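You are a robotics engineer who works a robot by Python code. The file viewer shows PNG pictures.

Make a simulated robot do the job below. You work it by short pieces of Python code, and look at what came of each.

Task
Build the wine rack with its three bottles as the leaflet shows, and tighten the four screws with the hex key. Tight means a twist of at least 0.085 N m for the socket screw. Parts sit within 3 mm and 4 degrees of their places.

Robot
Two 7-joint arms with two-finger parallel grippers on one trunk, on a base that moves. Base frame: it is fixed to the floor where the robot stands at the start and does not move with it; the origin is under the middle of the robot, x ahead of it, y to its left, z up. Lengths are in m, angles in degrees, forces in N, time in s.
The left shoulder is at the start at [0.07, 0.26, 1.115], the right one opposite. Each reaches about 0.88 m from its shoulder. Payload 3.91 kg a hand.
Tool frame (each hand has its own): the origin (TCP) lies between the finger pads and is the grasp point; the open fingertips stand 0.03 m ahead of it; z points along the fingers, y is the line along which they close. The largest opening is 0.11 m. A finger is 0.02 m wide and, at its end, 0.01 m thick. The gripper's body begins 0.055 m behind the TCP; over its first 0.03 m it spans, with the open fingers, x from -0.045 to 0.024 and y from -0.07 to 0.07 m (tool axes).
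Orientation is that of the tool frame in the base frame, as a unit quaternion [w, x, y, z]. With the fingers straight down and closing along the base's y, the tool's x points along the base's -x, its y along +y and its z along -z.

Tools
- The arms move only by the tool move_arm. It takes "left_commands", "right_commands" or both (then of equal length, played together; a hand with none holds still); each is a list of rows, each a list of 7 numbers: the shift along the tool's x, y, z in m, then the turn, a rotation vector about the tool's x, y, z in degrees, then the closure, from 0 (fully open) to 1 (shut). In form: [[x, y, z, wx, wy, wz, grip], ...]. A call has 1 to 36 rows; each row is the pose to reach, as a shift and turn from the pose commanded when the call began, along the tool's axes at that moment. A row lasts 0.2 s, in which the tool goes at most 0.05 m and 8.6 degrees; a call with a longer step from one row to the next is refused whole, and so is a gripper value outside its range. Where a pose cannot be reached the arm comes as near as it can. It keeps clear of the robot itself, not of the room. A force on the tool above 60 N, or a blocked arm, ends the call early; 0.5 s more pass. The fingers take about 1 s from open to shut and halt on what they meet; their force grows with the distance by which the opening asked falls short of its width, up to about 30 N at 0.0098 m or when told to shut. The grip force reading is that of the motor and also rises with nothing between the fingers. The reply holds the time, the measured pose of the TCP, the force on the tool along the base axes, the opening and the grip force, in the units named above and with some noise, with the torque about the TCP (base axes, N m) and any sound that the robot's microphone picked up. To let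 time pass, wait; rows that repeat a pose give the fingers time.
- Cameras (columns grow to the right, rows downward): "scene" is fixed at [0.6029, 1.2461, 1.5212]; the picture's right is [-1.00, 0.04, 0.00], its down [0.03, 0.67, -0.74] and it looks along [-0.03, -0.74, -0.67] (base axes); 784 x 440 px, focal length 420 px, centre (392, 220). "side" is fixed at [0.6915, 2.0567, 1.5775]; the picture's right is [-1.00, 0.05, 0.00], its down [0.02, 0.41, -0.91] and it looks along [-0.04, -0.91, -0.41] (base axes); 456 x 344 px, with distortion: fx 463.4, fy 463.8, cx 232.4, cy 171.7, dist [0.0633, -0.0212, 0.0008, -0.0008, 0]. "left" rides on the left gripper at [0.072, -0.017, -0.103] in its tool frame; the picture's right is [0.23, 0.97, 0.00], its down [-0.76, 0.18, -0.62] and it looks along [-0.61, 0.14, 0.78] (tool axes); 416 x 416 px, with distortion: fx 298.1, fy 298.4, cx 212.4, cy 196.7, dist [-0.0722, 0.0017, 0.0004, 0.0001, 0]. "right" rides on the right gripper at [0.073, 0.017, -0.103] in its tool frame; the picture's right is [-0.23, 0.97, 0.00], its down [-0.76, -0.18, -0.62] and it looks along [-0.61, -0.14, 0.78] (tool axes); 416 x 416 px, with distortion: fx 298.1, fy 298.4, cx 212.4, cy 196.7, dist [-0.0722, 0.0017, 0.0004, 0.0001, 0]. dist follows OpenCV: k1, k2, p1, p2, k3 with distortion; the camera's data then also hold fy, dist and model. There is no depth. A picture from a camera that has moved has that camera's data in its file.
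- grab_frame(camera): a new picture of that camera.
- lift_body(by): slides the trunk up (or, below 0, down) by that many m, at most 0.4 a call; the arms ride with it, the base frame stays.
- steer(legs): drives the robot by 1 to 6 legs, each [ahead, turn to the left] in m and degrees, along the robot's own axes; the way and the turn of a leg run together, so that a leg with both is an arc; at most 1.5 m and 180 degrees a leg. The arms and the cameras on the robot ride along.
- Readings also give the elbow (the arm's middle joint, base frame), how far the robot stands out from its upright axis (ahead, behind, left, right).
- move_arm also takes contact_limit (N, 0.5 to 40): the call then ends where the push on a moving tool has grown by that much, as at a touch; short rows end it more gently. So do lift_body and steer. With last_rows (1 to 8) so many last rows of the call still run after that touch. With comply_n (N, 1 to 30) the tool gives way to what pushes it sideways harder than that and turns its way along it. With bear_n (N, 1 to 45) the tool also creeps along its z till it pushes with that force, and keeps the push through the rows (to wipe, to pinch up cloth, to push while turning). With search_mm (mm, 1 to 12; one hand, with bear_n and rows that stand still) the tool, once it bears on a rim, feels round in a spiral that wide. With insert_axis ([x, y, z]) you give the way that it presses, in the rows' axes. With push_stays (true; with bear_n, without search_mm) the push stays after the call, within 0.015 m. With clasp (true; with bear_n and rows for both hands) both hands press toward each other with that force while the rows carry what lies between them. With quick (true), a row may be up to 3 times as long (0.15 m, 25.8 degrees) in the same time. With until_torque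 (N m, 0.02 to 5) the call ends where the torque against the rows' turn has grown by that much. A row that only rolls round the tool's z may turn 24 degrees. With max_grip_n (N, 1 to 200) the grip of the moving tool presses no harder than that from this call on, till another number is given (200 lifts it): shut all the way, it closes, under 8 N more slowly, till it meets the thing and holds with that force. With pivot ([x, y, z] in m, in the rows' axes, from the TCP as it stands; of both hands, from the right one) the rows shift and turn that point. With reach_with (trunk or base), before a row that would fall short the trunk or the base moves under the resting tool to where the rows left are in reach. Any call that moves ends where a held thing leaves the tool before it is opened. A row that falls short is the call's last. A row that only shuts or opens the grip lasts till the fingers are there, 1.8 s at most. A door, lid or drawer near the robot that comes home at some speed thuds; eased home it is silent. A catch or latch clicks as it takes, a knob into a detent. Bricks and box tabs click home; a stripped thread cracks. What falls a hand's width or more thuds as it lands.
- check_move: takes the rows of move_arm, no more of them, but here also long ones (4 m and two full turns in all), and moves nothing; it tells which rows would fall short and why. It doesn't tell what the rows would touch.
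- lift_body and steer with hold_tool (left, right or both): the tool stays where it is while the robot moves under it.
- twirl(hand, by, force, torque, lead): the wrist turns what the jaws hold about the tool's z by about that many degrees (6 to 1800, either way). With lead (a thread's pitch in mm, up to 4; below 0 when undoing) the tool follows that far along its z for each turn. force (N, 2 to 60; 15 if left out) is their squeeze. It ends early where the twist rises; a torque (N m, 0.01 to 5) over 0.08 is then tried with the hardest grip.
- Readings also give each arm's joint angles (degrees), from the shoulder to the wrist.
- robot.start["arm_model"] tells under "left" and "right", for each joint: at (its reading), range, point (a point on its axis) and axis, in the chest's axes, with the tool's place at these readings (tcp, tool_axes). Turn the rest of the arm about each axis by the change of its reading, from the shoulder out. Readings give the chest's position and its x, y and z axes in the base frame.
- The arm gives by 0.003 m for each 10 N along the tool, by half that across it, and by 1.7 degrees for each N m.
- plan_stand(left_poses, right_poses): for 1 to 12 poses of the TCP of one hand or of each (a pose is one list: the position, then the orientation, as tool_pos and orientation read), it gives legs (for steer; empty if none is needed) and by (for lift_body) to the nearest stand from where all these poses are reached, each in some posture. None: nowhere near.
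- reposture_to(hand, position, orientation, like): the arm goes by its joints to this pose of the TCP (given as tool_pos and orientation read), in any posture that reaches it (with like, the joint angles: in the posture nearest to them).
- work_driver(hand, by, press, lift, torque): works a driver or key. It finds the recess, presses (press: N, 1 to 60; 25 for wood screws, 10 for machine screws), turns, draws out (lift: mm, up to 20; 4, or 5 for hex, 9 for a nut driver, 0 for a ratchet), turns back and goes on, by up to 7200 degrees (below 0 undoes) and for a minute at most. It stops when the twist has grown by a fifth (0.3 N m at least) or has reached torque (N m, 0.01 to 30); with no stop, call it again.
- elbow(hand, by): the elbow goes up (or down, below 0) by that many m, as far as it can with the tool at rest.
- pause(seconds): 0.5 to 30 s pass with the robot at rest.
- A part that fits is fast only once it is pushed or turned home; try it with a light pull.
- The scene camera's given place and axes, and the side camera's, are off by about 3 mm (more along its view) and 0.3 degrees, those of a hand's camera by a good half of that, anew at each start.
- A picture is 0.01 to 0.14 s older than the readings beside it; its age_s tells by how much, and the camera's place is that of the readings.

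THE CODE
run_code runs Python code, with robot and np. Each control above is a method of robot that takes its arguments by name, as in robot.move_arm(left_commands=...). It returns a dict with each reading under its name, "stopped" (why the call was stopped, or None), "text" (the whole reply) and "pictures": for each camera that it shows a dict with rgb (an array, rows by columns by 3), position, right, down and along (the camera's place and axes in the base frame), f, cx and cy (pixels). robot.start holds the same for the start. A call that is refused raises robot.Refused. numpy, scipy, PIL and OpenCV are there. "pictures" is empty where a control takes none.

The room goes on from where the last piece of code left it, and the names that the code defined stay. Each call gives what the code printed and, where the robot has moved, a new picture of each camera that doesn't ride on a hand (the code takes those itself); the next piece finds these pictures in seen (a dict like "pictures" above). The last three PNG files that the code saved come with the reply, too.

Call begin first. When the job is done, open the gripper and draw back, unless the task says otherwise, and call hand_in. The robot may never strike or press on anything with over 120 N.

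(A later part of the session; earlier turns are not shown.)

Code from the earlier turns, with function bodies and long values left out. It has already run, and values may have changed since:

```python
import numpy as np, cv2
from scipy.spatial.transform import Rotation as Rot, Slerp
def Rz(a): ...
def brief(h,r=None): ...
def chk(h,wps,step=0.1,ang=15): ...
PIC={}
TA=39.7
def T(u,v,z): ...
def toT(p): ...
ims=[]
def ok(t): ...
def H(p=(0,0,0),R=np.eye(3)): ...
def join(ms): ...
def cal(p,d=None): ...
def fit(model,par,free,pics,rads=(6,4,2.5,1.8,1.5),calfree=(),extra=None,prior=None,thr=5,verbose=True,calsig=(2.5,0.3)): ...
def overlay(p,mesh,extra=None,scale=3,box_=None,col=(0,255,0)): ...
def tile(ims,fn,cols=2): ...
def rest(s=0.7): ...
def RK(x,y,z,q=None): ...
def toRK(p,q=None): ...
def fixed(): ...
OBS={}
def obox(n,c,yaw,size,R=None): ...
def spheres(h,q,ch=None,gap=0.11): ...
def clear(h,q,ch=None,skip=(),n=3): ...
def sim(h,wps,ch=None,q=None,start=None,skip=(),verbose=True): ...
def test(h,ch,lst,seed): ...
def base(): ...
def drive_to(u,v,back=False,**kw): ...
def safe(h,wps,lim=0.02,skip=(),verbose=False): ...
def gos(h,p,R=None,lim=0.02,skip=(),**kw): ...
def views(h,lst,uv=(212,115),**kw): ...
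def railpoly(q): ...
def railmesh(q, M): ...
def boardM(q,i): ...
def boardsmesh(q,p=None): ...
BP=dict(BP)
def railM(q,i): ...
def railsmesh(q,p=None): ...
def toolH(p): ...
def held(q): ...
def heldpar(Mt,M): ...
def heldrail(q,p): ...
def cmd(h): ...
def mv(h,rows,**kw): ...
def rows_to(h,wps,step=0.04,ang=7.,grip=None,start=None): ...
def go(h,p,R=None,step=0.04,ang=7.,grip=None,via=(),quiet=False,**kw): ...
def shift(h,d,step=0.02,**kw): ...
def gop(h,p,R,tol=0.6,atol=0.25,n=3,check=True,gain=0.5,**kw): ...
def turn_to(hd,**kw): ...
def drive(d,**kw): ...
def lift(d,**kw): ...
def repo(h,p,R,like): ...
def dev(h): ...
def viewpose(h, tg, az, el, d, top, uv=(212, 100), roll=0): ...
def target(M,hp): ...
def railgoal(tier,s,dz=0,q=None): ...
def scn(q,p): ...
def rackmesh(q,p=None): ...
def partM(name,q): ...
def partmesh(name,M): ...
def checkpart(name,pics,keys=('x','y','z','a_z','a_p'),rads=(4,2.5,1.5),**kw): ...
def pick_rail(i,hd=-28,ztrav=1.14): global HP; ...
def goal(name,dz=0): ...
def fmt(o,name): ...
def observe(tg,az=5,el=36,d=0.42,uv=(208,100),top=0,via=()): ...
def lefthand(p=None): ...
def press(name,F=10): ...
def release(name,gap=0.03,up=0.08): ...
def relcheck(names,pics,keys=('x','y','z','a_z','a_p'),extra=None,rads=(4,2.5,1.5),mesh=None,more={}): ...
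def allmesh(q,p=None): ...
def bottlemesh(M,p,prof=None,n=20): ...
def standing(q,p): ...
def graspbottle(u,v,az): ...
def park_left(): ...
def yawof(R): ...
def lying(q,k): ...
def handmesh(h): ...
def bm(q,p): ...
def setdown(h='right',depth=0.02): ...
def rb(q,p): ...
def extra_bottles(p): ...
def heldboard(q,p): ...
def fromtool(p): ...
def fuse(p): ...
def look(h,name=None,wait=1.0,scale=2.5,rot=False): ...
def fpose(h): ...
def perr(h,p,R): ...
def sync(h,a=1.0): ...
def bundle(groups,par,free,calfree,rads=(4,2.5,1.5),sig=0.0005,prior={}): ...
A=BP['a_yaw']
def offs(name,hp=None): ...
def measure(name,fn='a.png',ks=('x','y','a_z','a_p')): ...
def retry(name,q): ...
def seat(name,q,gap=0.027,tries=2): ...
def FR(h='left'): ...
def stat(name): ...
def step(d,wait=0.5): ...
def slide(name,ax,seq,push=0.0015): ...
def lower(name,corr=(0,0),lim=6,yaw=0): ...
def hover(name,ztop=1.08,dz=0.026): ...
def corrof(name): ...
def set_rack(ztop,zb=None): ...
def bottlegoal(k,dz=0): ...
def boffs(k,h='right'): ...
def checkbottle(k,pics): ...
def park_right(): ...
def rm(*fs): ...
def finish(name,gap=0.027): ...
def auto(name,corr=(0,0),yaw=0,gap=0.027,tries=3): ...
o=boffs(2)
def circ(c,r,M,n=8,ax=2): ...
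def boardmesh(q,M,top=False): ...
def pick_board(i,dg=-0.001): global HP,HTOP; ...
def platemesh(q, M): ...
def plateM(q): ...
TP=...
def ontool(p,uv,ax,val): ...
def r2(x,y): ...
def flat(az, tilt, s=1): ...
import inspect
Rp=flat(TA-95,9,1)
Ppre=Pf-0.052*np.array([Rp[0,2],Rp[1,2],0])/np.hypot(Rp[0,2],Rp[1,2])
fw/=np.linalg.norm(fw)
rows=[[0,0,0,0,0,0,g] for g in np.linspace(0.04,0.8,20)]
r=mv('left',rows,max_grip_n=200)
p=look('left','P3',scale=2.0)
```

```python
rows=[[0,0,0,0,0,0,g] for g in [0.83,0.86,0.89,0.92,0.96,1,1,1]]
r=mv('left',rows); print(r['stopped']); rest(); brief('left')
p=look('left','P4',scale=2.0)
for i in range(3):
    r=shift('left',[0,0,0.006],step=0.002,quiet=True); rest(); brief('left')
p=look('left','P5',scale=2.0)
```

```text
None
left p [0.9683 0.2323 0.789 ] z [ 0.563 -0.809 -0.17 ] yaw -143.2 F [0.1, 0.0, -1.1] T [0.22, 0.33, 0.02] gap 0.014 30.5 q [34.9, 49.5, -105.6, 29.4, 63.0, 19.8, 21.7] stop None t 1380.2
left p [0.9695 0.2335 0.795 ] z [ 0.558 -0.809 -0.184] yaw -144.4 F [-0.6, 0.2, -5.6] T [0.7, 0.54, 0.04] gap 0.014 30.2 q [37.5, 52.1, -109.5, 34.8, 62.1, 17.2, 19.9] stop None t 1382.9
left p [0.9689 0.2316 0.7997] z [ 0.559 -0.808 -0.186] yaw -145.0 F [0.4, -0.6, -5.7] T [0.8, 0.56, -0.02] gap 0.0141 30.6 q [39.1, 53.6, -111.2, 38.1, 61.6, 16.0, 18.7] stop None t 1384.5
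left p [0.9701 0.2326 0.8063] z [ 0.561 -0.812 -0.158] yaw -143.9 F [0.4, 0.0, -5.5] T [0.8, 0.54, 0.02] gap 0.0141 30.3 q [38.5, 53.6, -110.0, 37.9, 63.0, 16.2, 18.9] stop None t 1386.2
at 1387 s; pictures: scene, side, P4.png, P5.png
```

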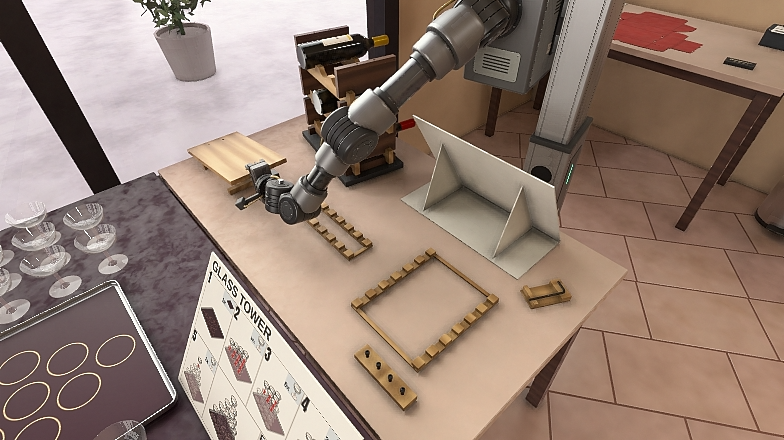

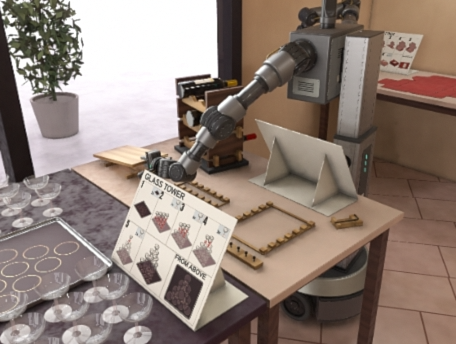

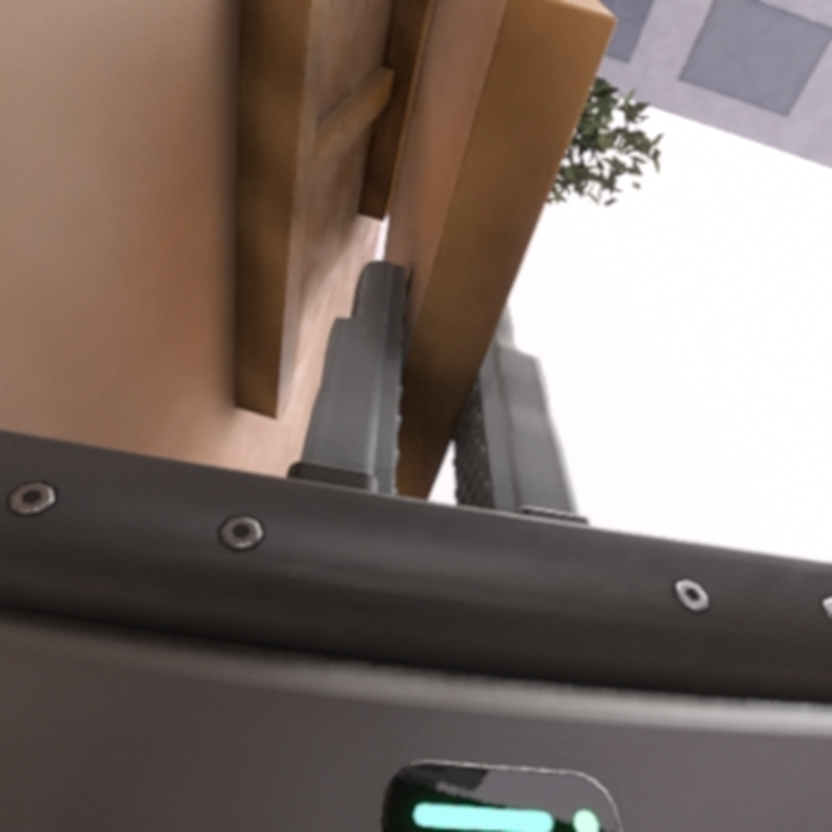

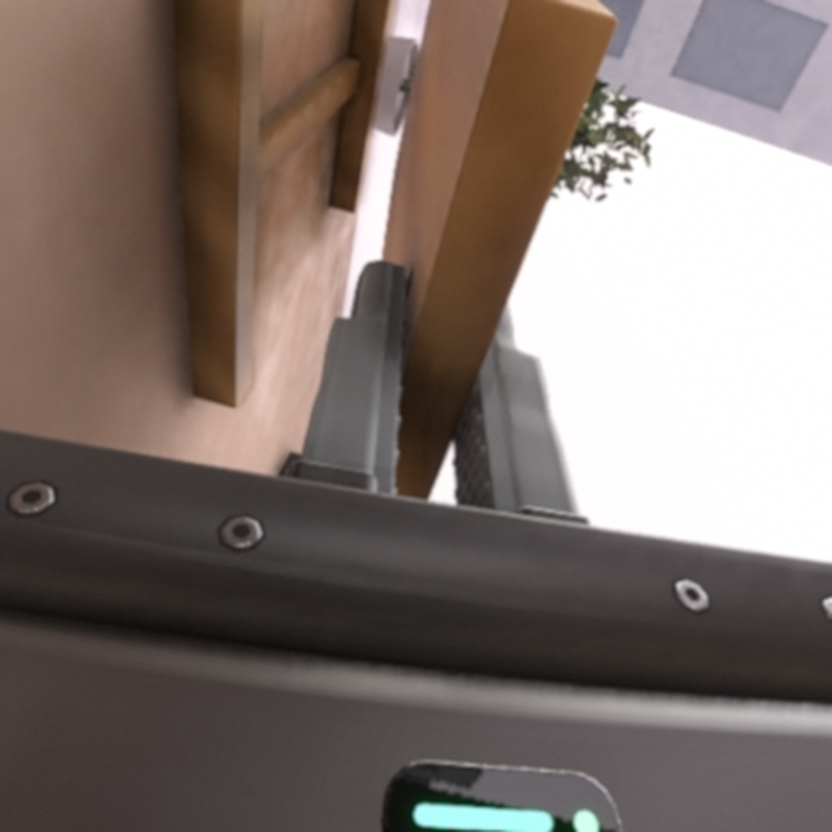

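```python
pc,Rc_=cmd('left')
go('left',pc+[0,0,0.03],flat(TA-95,0,1),step=0.005,ang=1.0,quiet=True); rest(); brief('left')
p=look('left','P6',scale=0)
s_,d_=fixed(); PIC['P6s']=s_
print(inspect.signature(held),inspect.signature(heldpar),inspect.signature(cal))
# plate in tool frame
def plate_tool(q):
    # plate local: x across, y along (toward the hand +), z up ; tool: x, y up, z forward
    R0=np.array([[1,0,0],[0,0,1],[0,-1,0]],float)
    R=Rot.from_rotvec([q['a_x'],q['a_y'],q['a_z']],degrees=True).as_matrix()@R0
    return H((q['x'],q['y'],q['z']),R)@H((0,-q['Lp']/2,q['tp']/2))
def mplate(q,p): return platemesh(q,toolH(p)@plate_tool(q))
mplate.perpic=True
QP=dict(Dp=0.18,Lp=0.35,tp=0.015,hd=0.026,hy_=0.145,hr=0.0028,x=-0.015,y=0.,z=-0.015,a_x=0.,a_y=5.7,a_z=0.)
print(plate_tool(QP).round(3))
s_['tool']=p['tool']; s_['hand']='left'
ims=[overlay(p,mplate(QP,p),scale=2.2),overlay(s_,mplate(QP,p),scale=5,box_=(160,90,330,230))]
tile(ims,'a.png')
```

```text
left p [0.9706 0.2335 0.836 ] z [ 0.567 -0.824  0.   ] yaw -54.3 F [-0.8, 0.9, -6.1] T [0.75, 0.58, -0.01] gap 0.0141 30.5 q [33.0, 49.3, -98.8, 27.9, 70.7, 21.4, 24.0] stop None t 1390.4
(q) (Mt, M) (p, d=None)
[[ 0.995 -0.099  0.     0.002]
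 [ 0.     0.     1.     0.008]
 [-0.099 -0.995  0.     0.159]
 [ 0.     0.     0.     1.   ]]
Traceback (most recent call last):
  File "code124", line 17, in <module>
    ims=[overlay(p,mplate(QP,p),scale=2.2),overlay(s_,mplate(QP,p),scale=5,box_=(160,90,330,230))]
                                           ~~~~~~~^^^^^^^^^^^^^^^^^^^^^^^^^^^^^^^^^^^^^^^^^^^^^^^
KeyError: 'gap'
at 1391 s; pictures: scene, side
```

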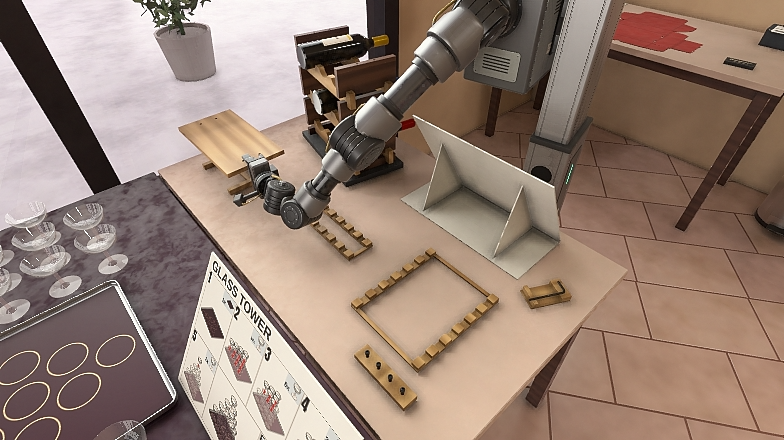

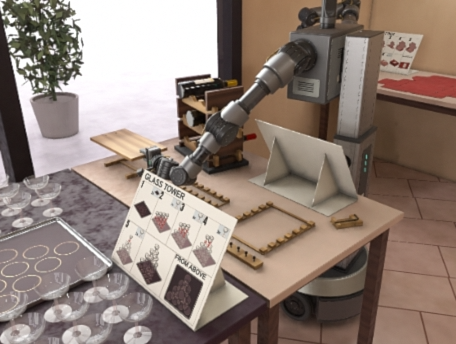

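```python
s_.pop('tool'); s_.pop('hand')
Mt6=toolH(p)
def mplate6(q): return platemesh(q,Mt6@plate_tool(q))
ims=[overlay(p,mplate6(QP),scale=2.2),overlay(s_,mplate6(QP),scale=5,box_=(160,90,330,230))]
tile(ims,'a.png')
```

```text
Traceback (most recent call last):
  File "code125", line 4, in <module>
    ims=[overlay(p,mplate6(QP),scale=2.2),overlay(s_,mplate6(QP),scale=5,box_=(160,90,330,230))]
                                          ~~~~~~~^^^^^^^^^^^^^^^^^^^^^^^^^^^^^^^^^^^^^^^^^^^^^^
KeyError: 'hand'
at 1391 s; pictures: none, as the robot has not moved
```

```python
s_,d_=fixed(); PIC['P6s']=s_; print(s_.keys(), s_.get('hand'))
ims=[overlay(p,mplate6(QP),scale=2.2),overlay(s_,mplate6(QP),scale=5,box_=(160,90,330,230))]
tile(ims,'a.png')
```

```text
dict_keys(['position', 'right', 'down', 'along', 'f', 'cx', 'cy', 'age_s', 'rgb', 'hand']) scene
at 1391 s; pictures: a.png
```

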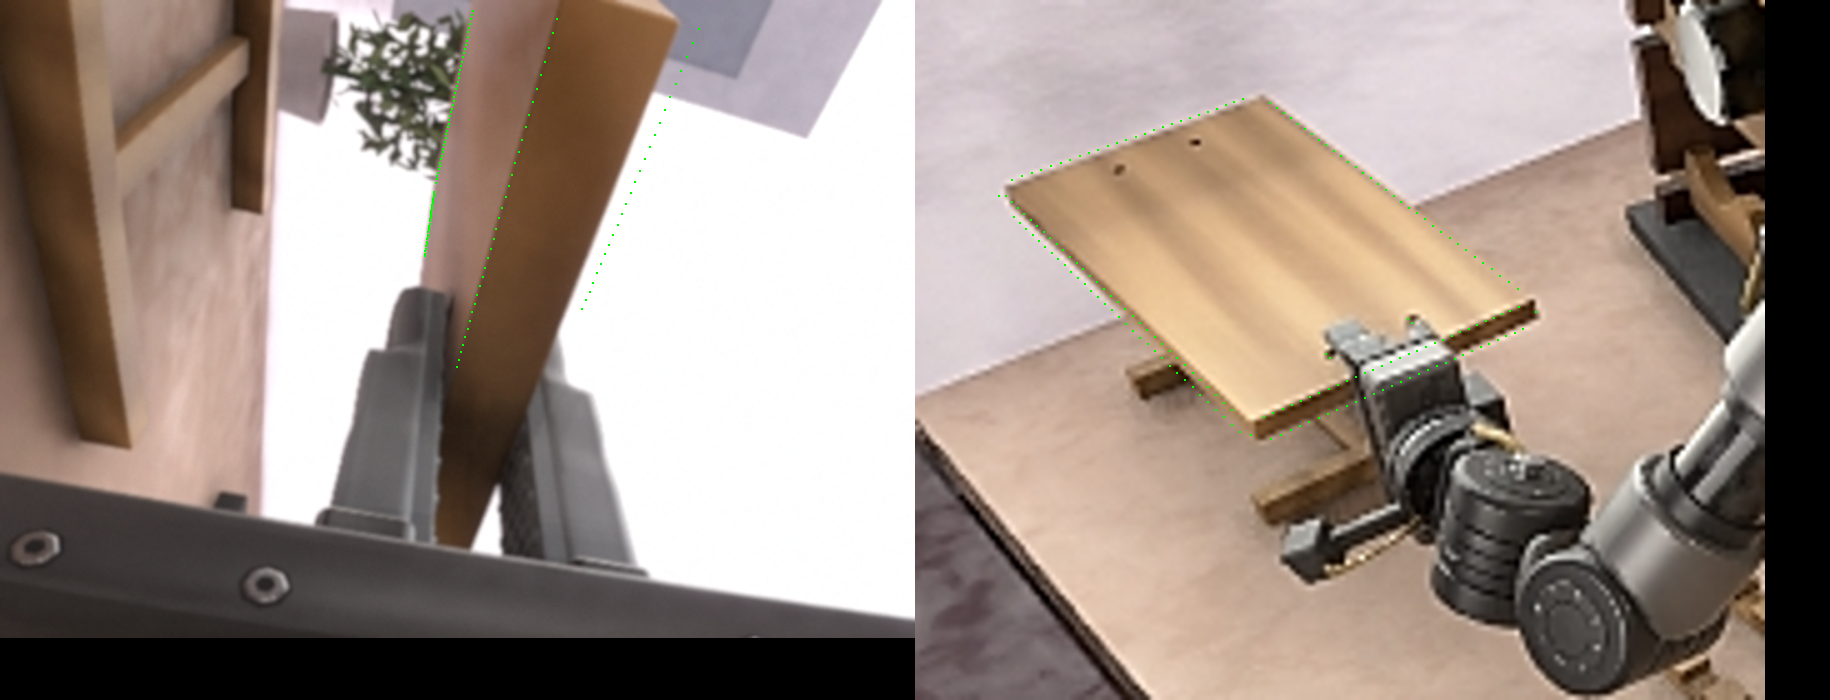

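```python
QP.update(tp=0.014,z=-0.012)
QP=fit(mplate6,QP,['x','y','z','a_x','a_y','a_z','tp'],[p,s_],rads=(10,6,4,2.5,1.5),prior={'y':0.0005,'a_z':0.3})
print({k:round(float(v),4) for k,v in QP.items()})
ims=[overlay(p,mplate6(QP),scale=2.2),overlay(s_,mplate6(QP),scale=5,box_=(160,90,330,230))]
tile(ims,'a.png')
```

```text
Traceback (most recent call last):
  File "code127", line 2, in <module>
    QP=fit(mplate6,QP,['x','y','z','a_x','a_y','a_z','tp'],[p,s_],rads=(10,6,4,2.5,1.5),prior={'y':0.0005,'a_z':0.3})
TypeError: mplate6() takes 1 positional argument but 2 were given
at 1391 s; pictures: none, as the robot has not moved
```

```python
def mplate6(q,p=None): return platemesh(q,Mt6@plate_tool(q))
QP=fit(mplate6,QP,['x','y','z','a_x','a_y','a_z','tp'],[p,s_],rads=(10,6,4,2.5,1.5),prior={'y':0.0005,'a_z':0.3})
print({k:round(float(v),4) for k,v in QP.items()})
ims=[overlay(p,mplate6(QP),scale=2.2),overlay(s_,mplate6(QP),scale=5,box_=(160,90,330,230))]
tile(ims,'a.png')
```

```text
fit x=-0.0190(+-0.16) y=-0.0004(+-0.13) z=-0.0123(+-0.39) a_x=0.3240(+-0.04) a_y=5.7759(+-0.12) a_z=-0.3107(+-0.10) tp=0.0134(+-0.07)
  n/med [(100, 0.11), (122, 0.2)] {}
{'Dp': 0.18, 'Lp': 0.35, 'tp': 0.0134, 'hd': 0.026, 'hy_': 0.145, 'hr': 0.0028, 'x': -0.019, 'y': -0.0004, 'z': -0.0123, 'a_x': 0.324, 'a_y': 5.7759, 'a_z': -0.3107}
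at 1391 s; pictures: a.png
```

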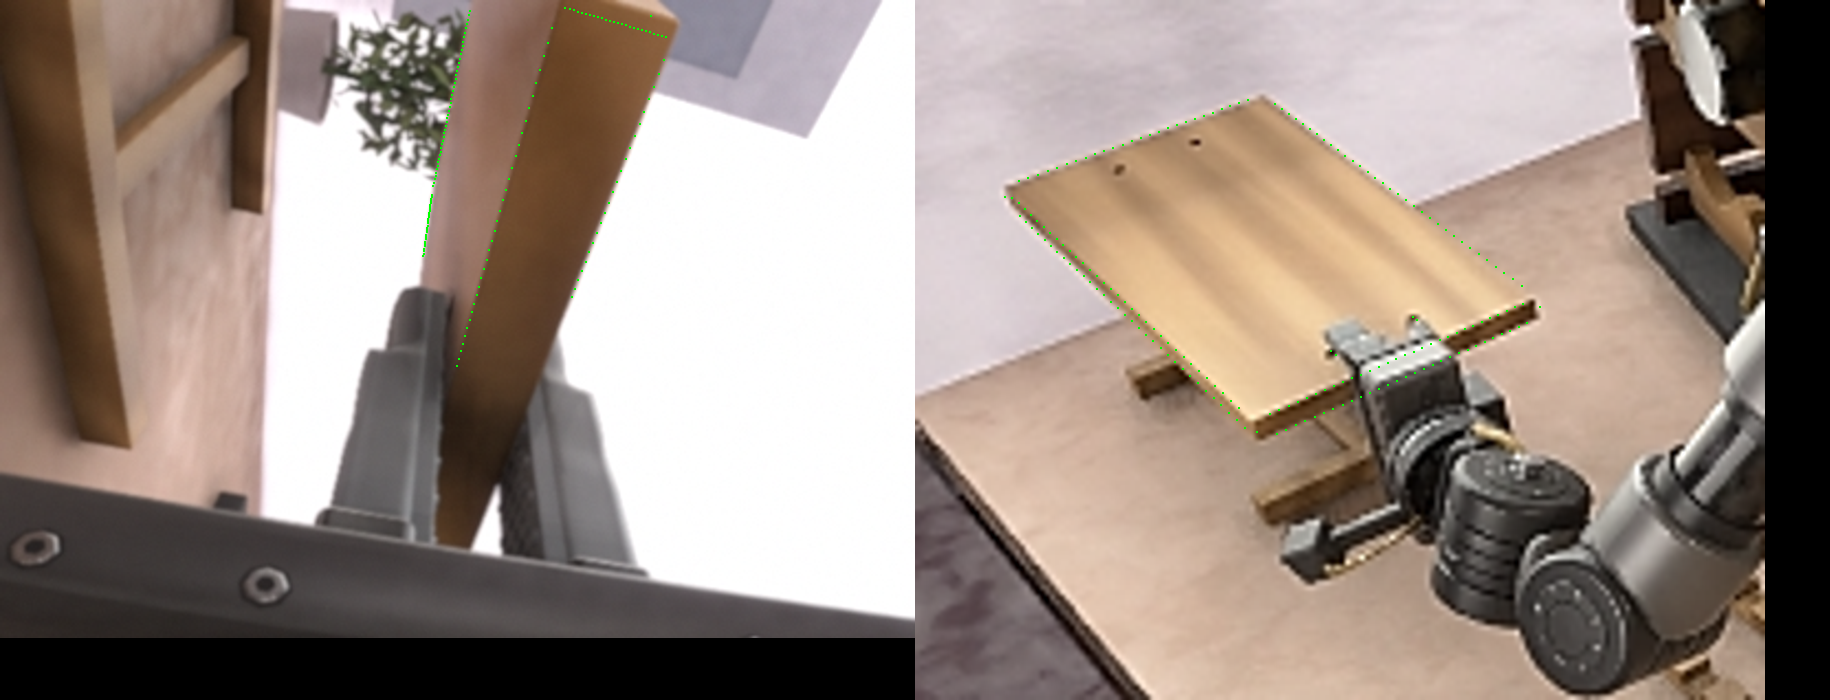

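```python
pc,Rc_=cmd('left')
gos('left',np.r_[pc[:2],0.96],Rc_,step=0.012,quiet=True,skip=('top',),lim=0.005); rest(); brief('left')
OBS.pop('top'); obox('battens',T(0.878,-0.596,0.729),TA,(0.15,0.21,0.018))
lift(0.10); lift(0.09); rest(); brief('left')
p=look('left','P7',scale=0)
overlay(p,mplate(QP,p),scale=2.2).save('a.png')
```

```text
left p [0.969  0.2316 0.9593] z [ 0.567 -0.824  0.   ] yaw -54.3 F [0.7, -0.1, -6.4] T [0.82, 0.56, -0.03] gap 0.0141 29.3 q [62.7, 72.1, -122.5, 72.7, 60.2, 11.1, 7.2] stop None t 1394.9
chest z 1.3295 None
chest z 1.4176 None
left p [0.9696 0.2328 1.1491] z [ 0.567 -0.824  0.   ] yaw -54.3 F [-0.1, -1.3, -5.2] T [0.79, 0.57, -0.01] gap 0.0141 30.3 q [61.2, 73.2, -118.7, 74.1, 57.9, 12.0, 5.8] stop None t 1401.6
at 1403 s; pictures: scene, side, a.png
```

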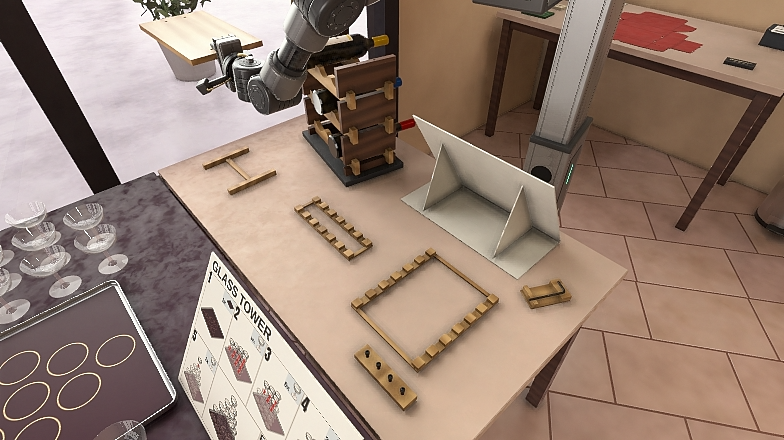

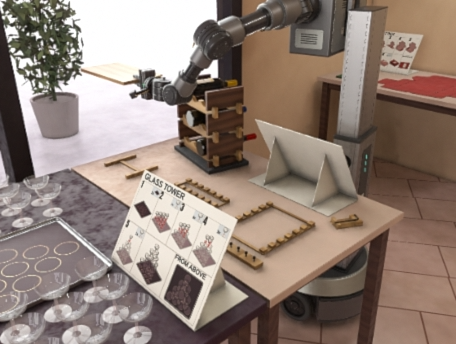

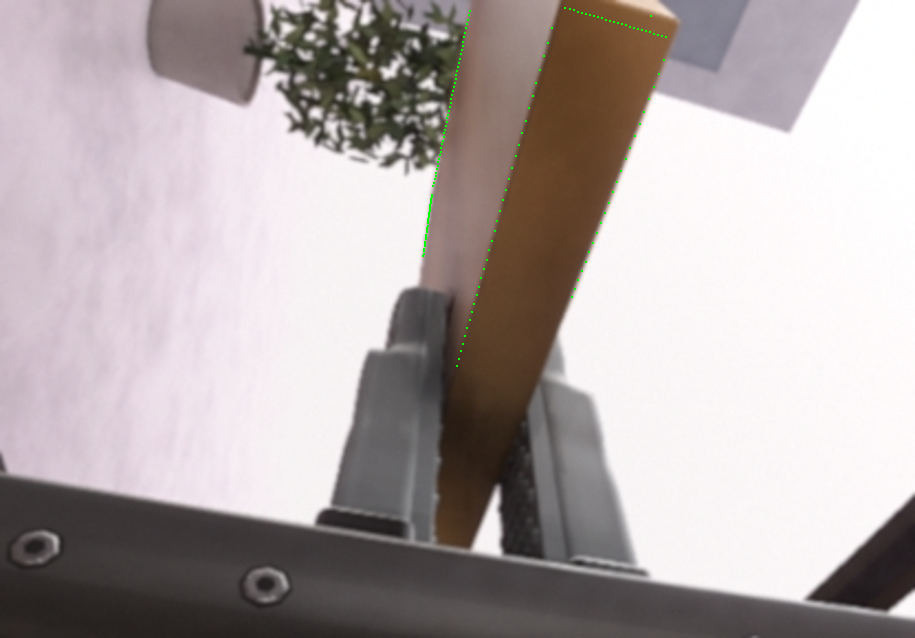

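```python
QP['x']=-0.0175; QP['tp']=0.014
def platetool(dy,dz,dx=0,dyaw=0):
    M=H(RK(dx,dy,1.082+QP['tp']+dz),Rz(A+dyaw))@np.linalg.inv(plate_tool(QP)); return M[:3,3],M[:3,:3]
pg,Rg=platetool(0.026,0.045)
print(toRK(pg))
pc,Rc_=cmd('left')
mid=(pc+pg)/2; mid[2]=1.15; 
sim('left',[(np.r_[pg[:2],1.15],Rg),(pg,Rg),platetool(0.026,0)])
gos('left',np.r_[pg[:2],1.15],Rg,step=0.012,ang=2,quiet=True); rest(); brief('left')
gos('left',pg,Rg,step=0.005,quiet=True); rest(); brief('left')
p=look('left','P8',scale=0)
overlay(p,join([mplate(QP,p),rackmesh(BP)]),scale=2.2).save('a.png')
```

```text
[0.0162 0.187  1.1345]
  -> [ 0.59  -0.267  1.15 ] [  23.   79. -110.  135.   67.   12.  -58.] elb [0.83 0.03 1.32] marg 9 err 0.0 (0.051, 'rack', 'body')
  -> [ 0.59  -0.267  1.135] [  21.   77. -108.  132.   67.   13.  -57.] elb [0.83 0.02 1.31] marg 12 err 0.0 (0.075, 'leaflet', 'body')
  -> [ 0.59  -0.267  1.09 ] [  16.   72. -104.  123.   69.   14.  -54.] elb [0.81 0.02 1.27] marg 15 err 0.0 (0.037, 'leaflet', 'body')
left p [0.6254 0.1671 1.1495] z [ 0.392 -0.92   0.005] yaw 96.4 F [0.8, 1.1, -6.4] T [0.91, 0.4, -0.01] gap 0.0141 29.8 q [29.5, 76.6, -118.0, 134.5, 69.3, 11.4, -58.5] stop None t 1409.6
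left p [0.6243 0.1685 1.1352] z [ 0.394 -0.919  0.004] yaw 95.9 F [-0.8, 0.0, -5.6] T [0.89, 0.37, -0.01] gap 0.0141 29.9 q [28.5, 74.9, -117.7, 131.5, 70.5, 11.9, -57.2] stop None t 1411.5
at 1412 s; pictures: scene, side, a.png
```

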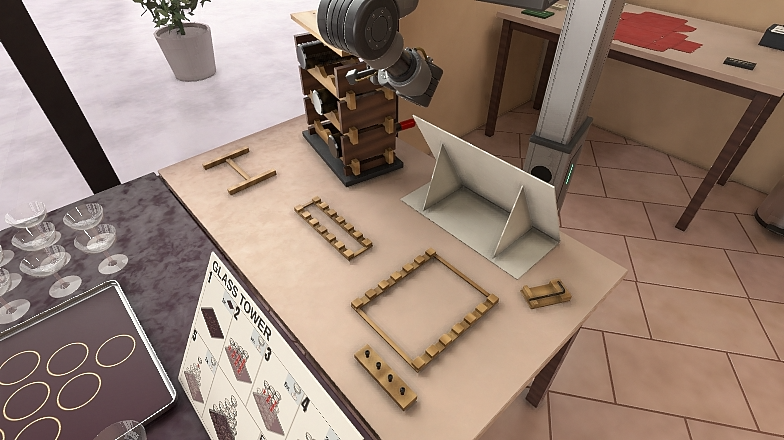

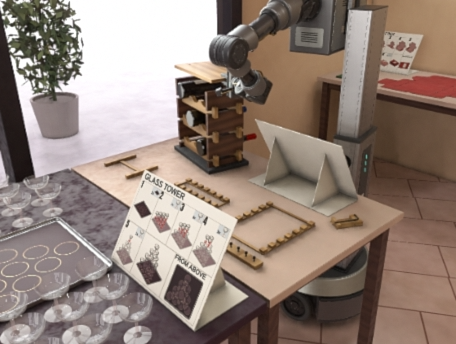

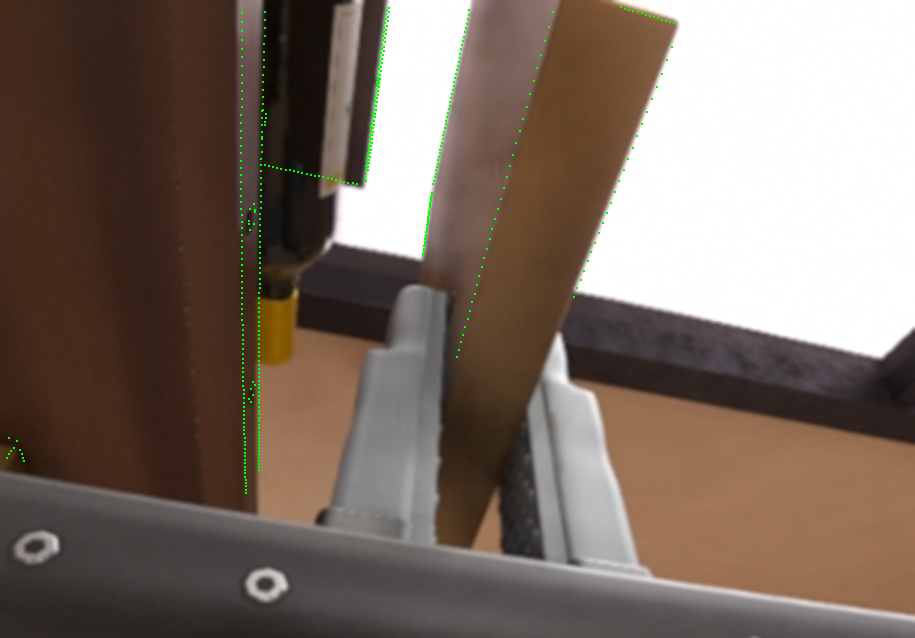

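```python
obox('plate',RK(0,0.026,1.11),A,(0.18,0.35,0.07))
try:
    observe(RK(-0.06,0.02,1.09),az=5,el=25,d=0.45,uv=(208,110))
except RuntimeError as e: print(e)
brief('right')
pr=look('right','R0',scale=0)
pl=look('left','P9',scale=0,wait=0)
Mt=toolH(pl)
overlay(pr,join([platemesh(QP,Mt@plate_tool(QP)),rackmesh(BP)]),scale=3.2).save('a.png')
```

```text
NOT MOVED right hand would fall short: row 4, 5, 6, 7, 8 (row 4: joint 3, 4 at its end (1 is at the shoulder); short by 0.006 m and 1.0 degrees; the last pose is in reach with the trunk moved by -0.15 m; with reach_with the robot looks for a place from which the rows are in reach)
short
right p [ 0.1856 -0.454   1.2281] z [ 0.001 -0.002 -1.   ] yaw 57.6 F [0.4, 0.3, -0.6] T [0.03, 0.02, -0.01] gap 0.1094 0.1 q [136.2, 68.8, -132.2, 131.9, -81.2, 12.5, 53.2] stop None t 1412.5
at 1413 s; pictures: scene, side, a.png
```

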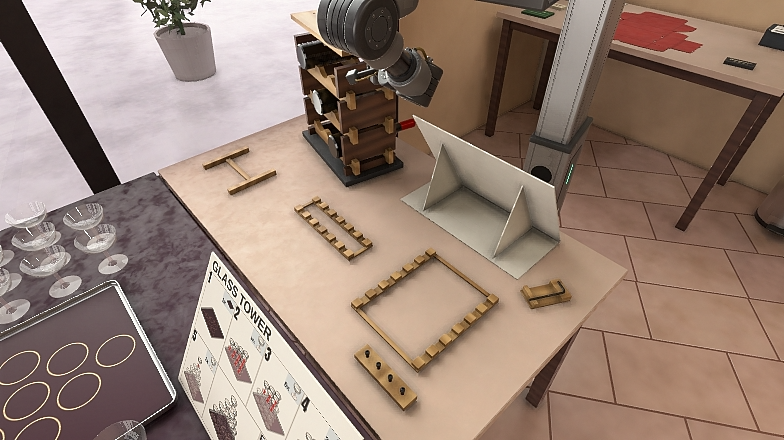

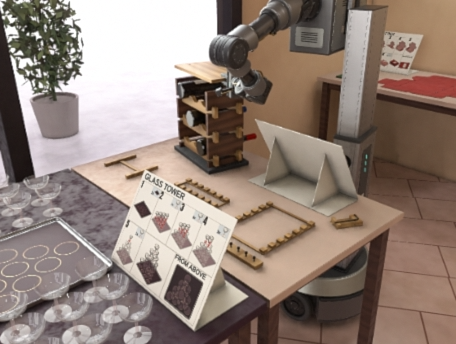

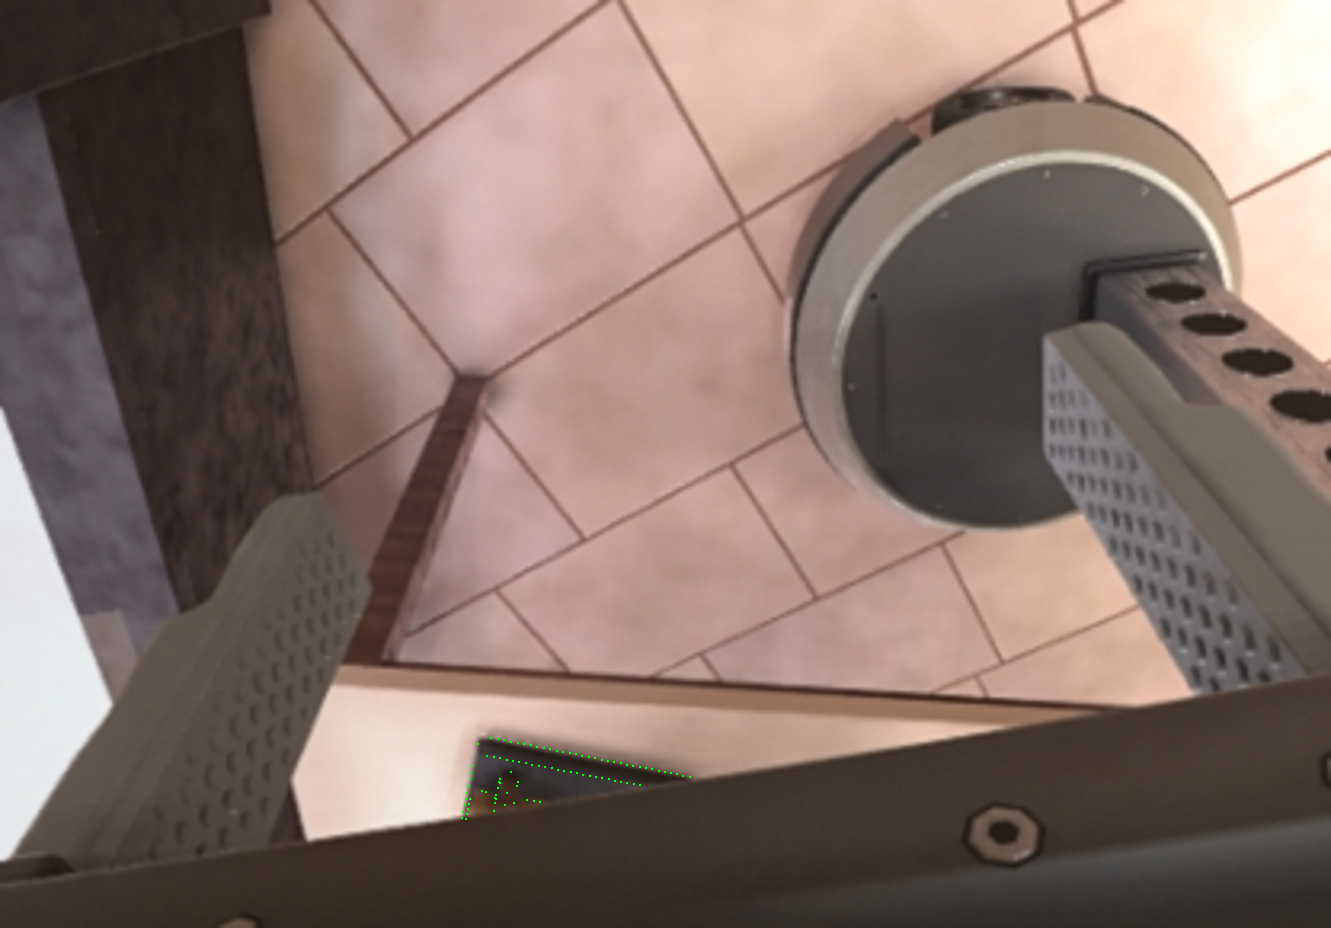

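```python
good=[]
for az in (5,20):
  for el in (10,25,36):
    for d in (0.30,0.38):
      for top in (0,1):
        po,Ro=viewpose('right',RK(-0.06,0.02,1.08),A+az,el,d,top,uv=(208,110))
        try:
            w=safe('right',[(po,Ro)],0.03)
        except RuntimeError: continue
        t=chk('right',[(po,Ro)],0.05,10)
        print(az,el,d,top,toRK(po).round(3),ok(t),w)
```

```text
5 10 0.3 0 [-0.228  0.007  1.14 ] True (0.138, 'laid2', 'body')
5 10 0.3 1 [-0.238  0.003  1.081] False (0.076, 'laid2', 'body')
5 10 0.38 0 [-0.306 -0.     1.154] True (0.197, 'laid2', 'body')
5 10 0.38 1 [-0.316 -0.004  1.095] False (0.161, 'laid1', 'body')
5 25 0.3 0 [-0.207  0.009  1.181] True (0.155, 'plate', 'body')
5 25 0.3 1 [-0.231  0.003  1.127] False (0.087, 'laid2', 'body')
5 25 0.38 0 [-0.279  0.002  1.215] True (0.232, 'laid2', 'body')
5 25 0.38 1 [-0.304 -0.003  1.161] False (0.17, 'laid2', 'body')
5 36 0.3 0 [-0.185  0.011  1.208] True (0.152, 'plate', 'body')
5 36 0.3 1 [-0.219  0.005  1.159] False (0.119, 'laid2', 'body')
5 36 0.38 0 [-0.249  0.005  1.255] True (0.228, 'plate', 'body')
5 36 0.38 1 [-0.284 -0.001  1.206] False (0.185, 'laid2', 'body')
20 10 0.3 0 [-0.219 -0.036  1.14 ] True (0.123, 'laid2', 'body')
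20 10 0.3 1 [-0.227 -0.043  1.081] True (0.052, 'laid2', 'body')
20 10 0.38 0 [-0.293 -0.063  1.154] True (0.178, 'laid2', 'body')
20 10 0.38 1 [-0.301 -0.069  1.095] False (0.131, 'laid2', 'body')
20 25 0.3 0 [-0.199 -0.029  1.181] True (0.14, 'plate', 'body')
20 25 0.3 1 [-0.221 -0.04   1.127] False (0.081, 'laid2', 'body')
20 25 0.38 0 [-0.267 -0.054  1.215] True (0.213, 'plate', 'body')
20 25 0.38 1 [-0.289 -0.065  1.161] False (0.151, 'laid2', 'body')
20 36 0.3 0 [-0.178 -0.021  1.208] True (0.141, 'plate', 'body')
20 36 0.3 1 [-0.21  -0.036  1.159] False (0.1, 'laid2', 'body')
20 36 0.38 0 [-0.239 -0.043  1.255] True (0.215, 'plate', 'body')
20 36 0.38 1 [-0.271 -0.058  1.206] False (0.17, 'laid2', 'body')
at 1413 s; pictures: scene, side
```

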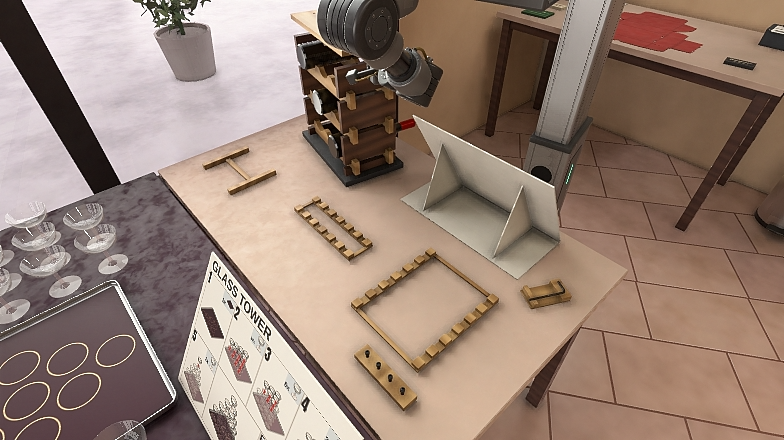

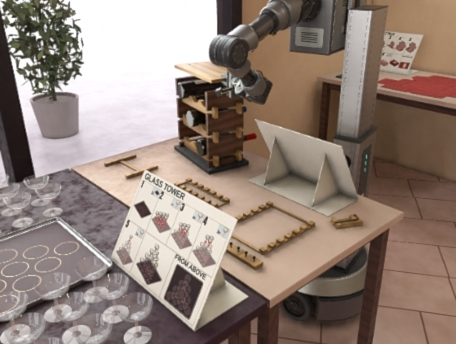

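```python
observe(RK(-0.06,0.03,1.09),az=5,el=25,d=0.36,uv=(208,110))
brief('right')
pr=look('right','R0',scale=0)
pl=look('left','P9',scale=0,wait=0)
Mt=toolH(pl)
overlay(pr,join([platemesh(QP,Mt@plate_tool(QP)),rackmesh(BP)]),scale=3.2).rotate(180).save('a.png')
```

```text
NOT MOVED right hand would fall short: row 5 (row 5: joint 3, 4 at its end (1 is at the shoulder); short by 0.013 m and 1.0 degrees; another posture of the arm reaches the last pose; with reach_with the robot looks for a place from which the rows are in reach)
Traceback (most recent call last):
  File "code133", line 1, in <module>
    observe(RK(-0.06,0.03,1.09),az=5,el=25,d=0.36,uv=(208,110))
    ~~~~~~~^^^^^^^^^^^^^^^^^^^^^^^^^^^^^^^^^^^^^^^^^^^^^^^^^^^^
  File "code47", line 11, in observe
    gos('right',po,Ro,via=via,grip=0.97,quiet=True)
    ~~~^^^^^^^^^^^^^^^^^^^^^^^^^^^^^^^^^^^^^^^^^^^^
  File "code29", line 20, in gos
    if not ok(t): print('NOT MOVED',t); raise RuntimeError('short')
                                        ^^^^^^^^^^^^^^^^^^^^^^^^^^^
RuntimeError: short
at 1413 s; pictures: scene, side
```

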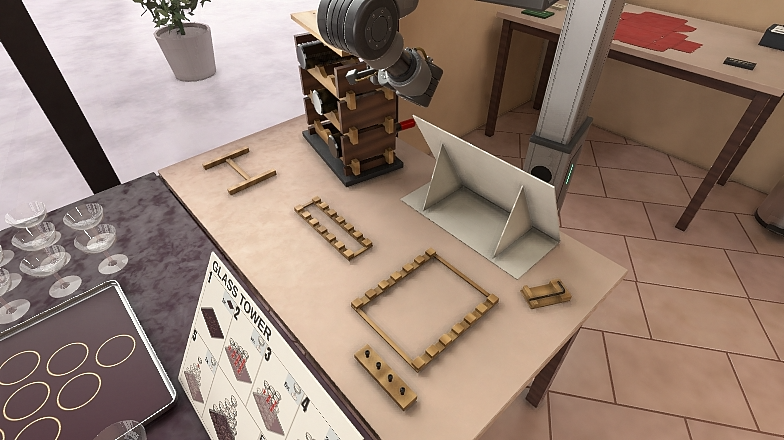

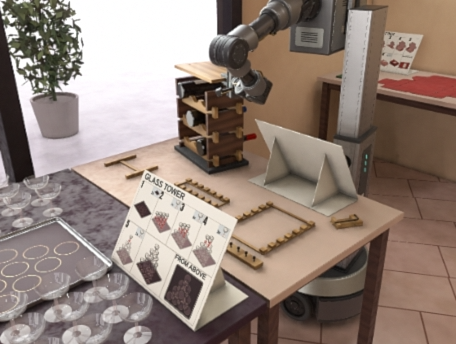

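```python
observe(RK(-0.06,0.02,1.08),az=20,el=25,d=0.36,uv=(208,110))
brief('right')
pr=look('right','R0',scale=0)
pl=look('left','P9',scale=0,wait=0)
Mt=toolH(pl)
overlay(pr,join([platemesh(QP,Mt@plate_tool(QP)),rackmesh(BP)]),scale=3.2).rotate(180).save('a.png')
```

```text
right p [ 0.5036 -0.1584  1.2098] z [ 0.44   0.517 -0.734] yaw 59.2 F [0.2, 0.1, 0.7] T [-0.01, 0.0, 0.01] gap 0.0043 0.0 q [98.9, 28.8, -107.3, 122.8, -32.4, -4.2, 81.2] stop None t 1416.3
at 1417 s; pictures: scene, side, a.png
```

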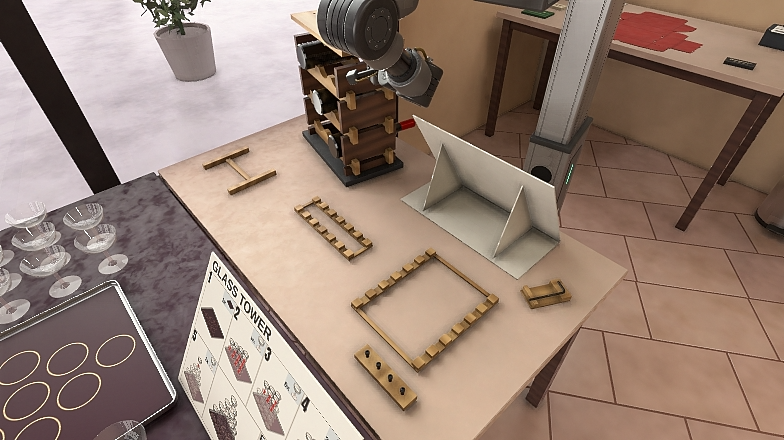

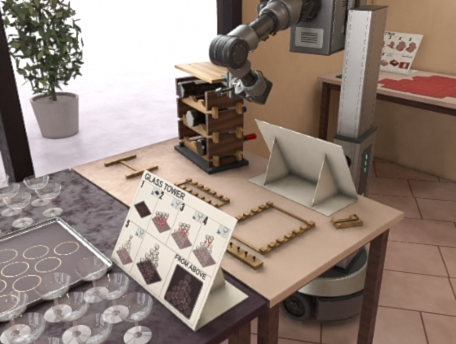

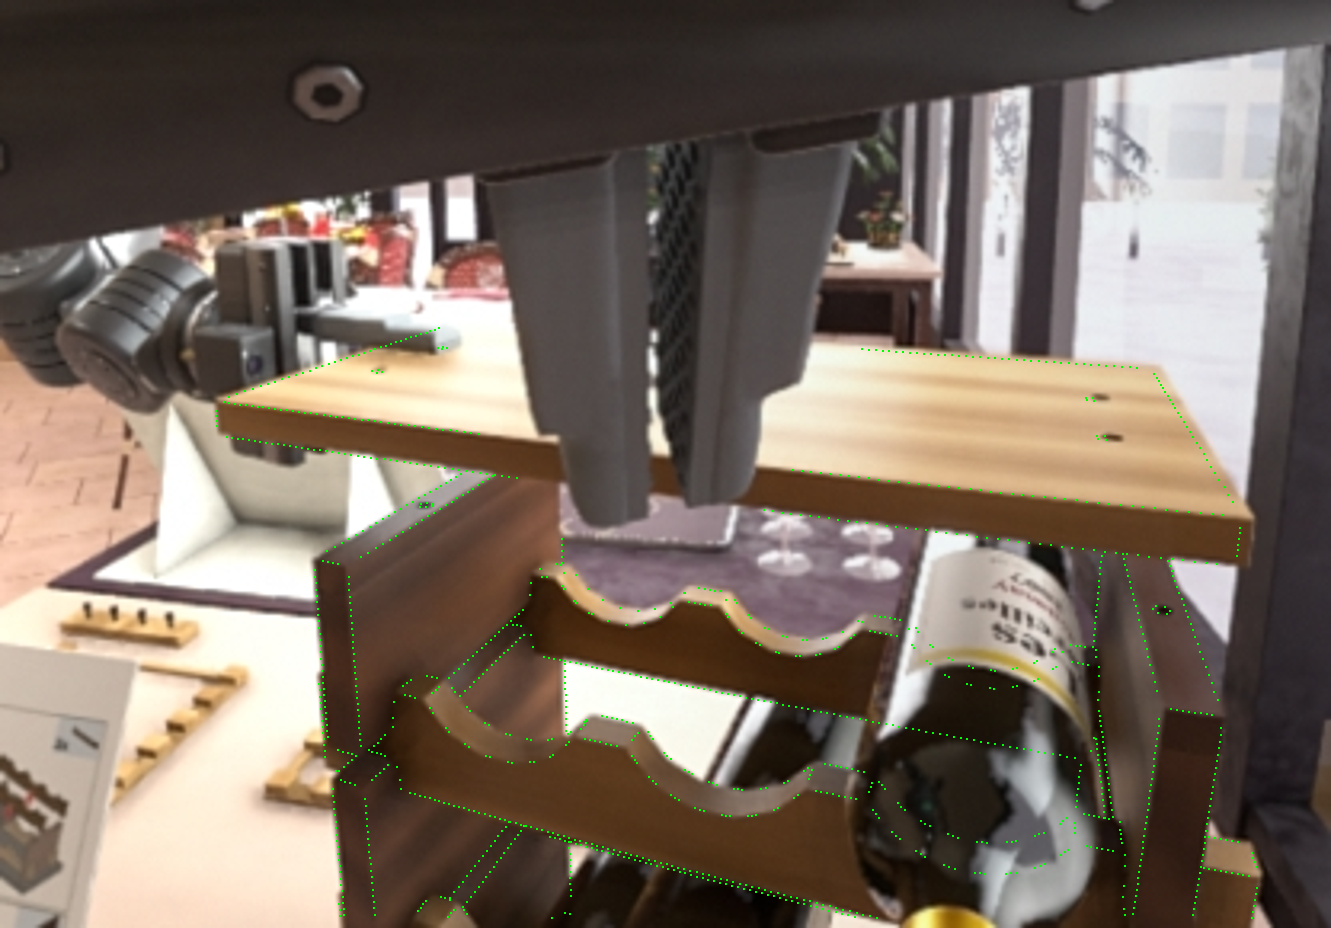

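```python
pr['Mt']=Mt; pl['Mt']=Mt; PIC['P6']['Mt']=Mt6; PIC['P6s']['Mt']=Mt6
def mpl(q,p): return platemesh(q,p['Mt']@plate_tool(q))
mpl.perpic=True
Q2=fit(mpl,QP,['x','y','z','a_x','a_y','a_z','tp','Lp','Dp'],[pr,pl,PIC['P6s']],rads=(6,4,2.5,1.5),prior={'y':0.0005,'a_z':0.3})
ims=[overlay(pr,mpl(Q2,pr),scale=3.2).rotate(180)]
tile(ims,'a.png',1)
Mp=Mt@plate_tool(Q2); print(toRK(Mp[:3,3]),Rot.from_matrix(Rz(A).T@Mp[:3,:3]).as_rotvec(degrees=True))
```

```text
fit x=-0.0165(+-0.23) y=-0.0002(+-0.10) z=-0.0119(+-0.46) a_x=0.2861(+-0.02) a_y=5.3513(+-0.07) a_z=-0.1979(+-0.08) tp=0.0136(+-0.08) Lp=0.3531(+-0.55) Dp=0.1786(+-0.47)
  n/med [(228, 0.16), (107, 0.07), (121, 0.24)] {}
[0.0016 0.0214 1.14  ] [ 0.0179 -0.6124 -0.1571]
at 1417 s; pictures: a.png
```

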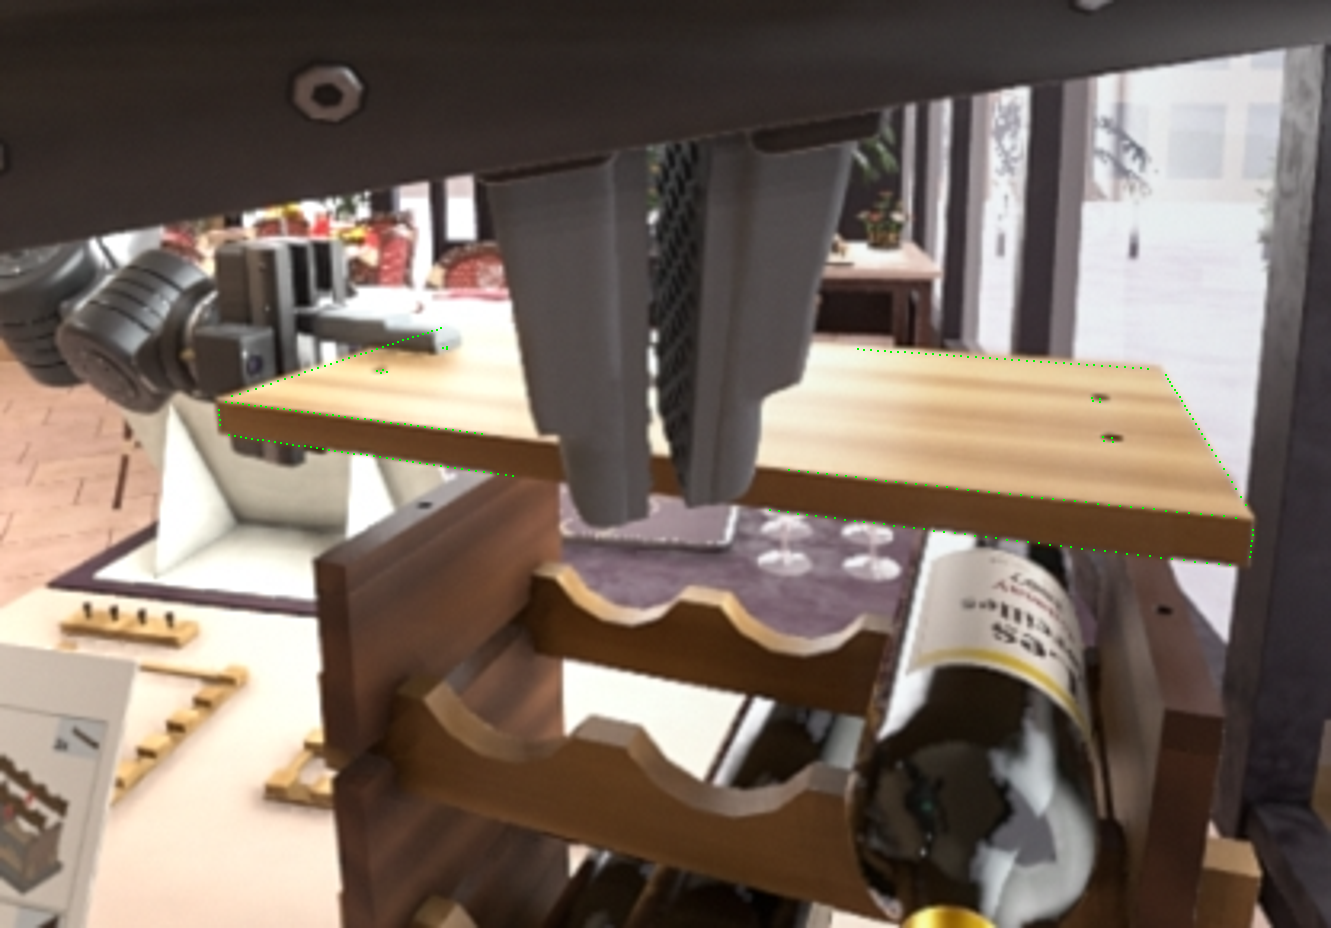

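```python
QP=dict(Q2,tp=0.014,Dp=0.179)
pg,Rg=platetool(0.0255,0.012,dx=-0.0003); print(toRK(pg))
sync('left'); go('left',pg,Rg,step=0.003,ang=0.3,quiet=True); rest(); brief('left'); print(perr('left',pg,Rg))
pg,Rg=platetool(0.0255,0.004,dx=-0.0003)
gop('left',pg,Rg,step=0.002,quiet=True); rest(); brief('left'); print(perr('left',pg,Rg))
def plate_rel(q,p=None):
    return platemesh(q,H(RK(q['px'],q['py'],q['pz']),Rz(A)@Rot.from_rotvec([q['a_px'],q['a_py'],q['a_pz']],degrees=True).as_matrix()))
def rackplate(q): return join([rackmesh(q),plate_rel(q)])
pr=look('right','R1',scale=0); pl=look('left','P10',scale=0,wait=0)
Mp=toolH(pl)@plate_tool(QP); e=Rot.from_matrix(Rz(A).T@Mp[:3,:3]).as_rotvec(degrees=True); o=toRK(Mp[:3,3]); print(o,e)
PQ=dict(px=o[0],py=o[1],pz=o[2],a_px=e[0],a_py=e[1],a_pz=e[2]); PD={k:QP[k] for k in('Dp','Lp','tp','hd','hy_','hr')}
tile([overlay(pr,rackplate(dict(BP,**PD,**PQ)),scale=2.6).rotate(180),overlay(pl,rackplate(dict(BP,**PD,**PQ)),scale=2.2)],'a.png')
```

```text
[0.015  0.1887 1.1014]
left p [0.6196 0.1698 1.1032] z [ 0.392 -0.92   0.006] yaw 48.4 F [0.5, 0.5, -6.3] T [0.91, 0.43, 0.0] gap 0.0141 29.9 q [21.4, 70.9, -112.5, 124.7, 72.1, 13.8, -54.8] stop None t 1420.6
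(array([ 3.592 ,  2.1895, -1.4452]), array([0.114 , 0.0137, 0.256 ]))
Traceback (most recent call last):
  File "code136", line 5, in <module>
    gop('left',pg,Rg,step=0.002,quiet=True); rest(); brief('left'); print(perr('left',pg,Rg))
    ~~~^^^^^^^^^^^^^^^^^^^^^^^^^^^^^^^^^^^^
TypeError: gos() got multiple values for keyword argument 'quiet'
at 1421 s; pictures: scene, side
```

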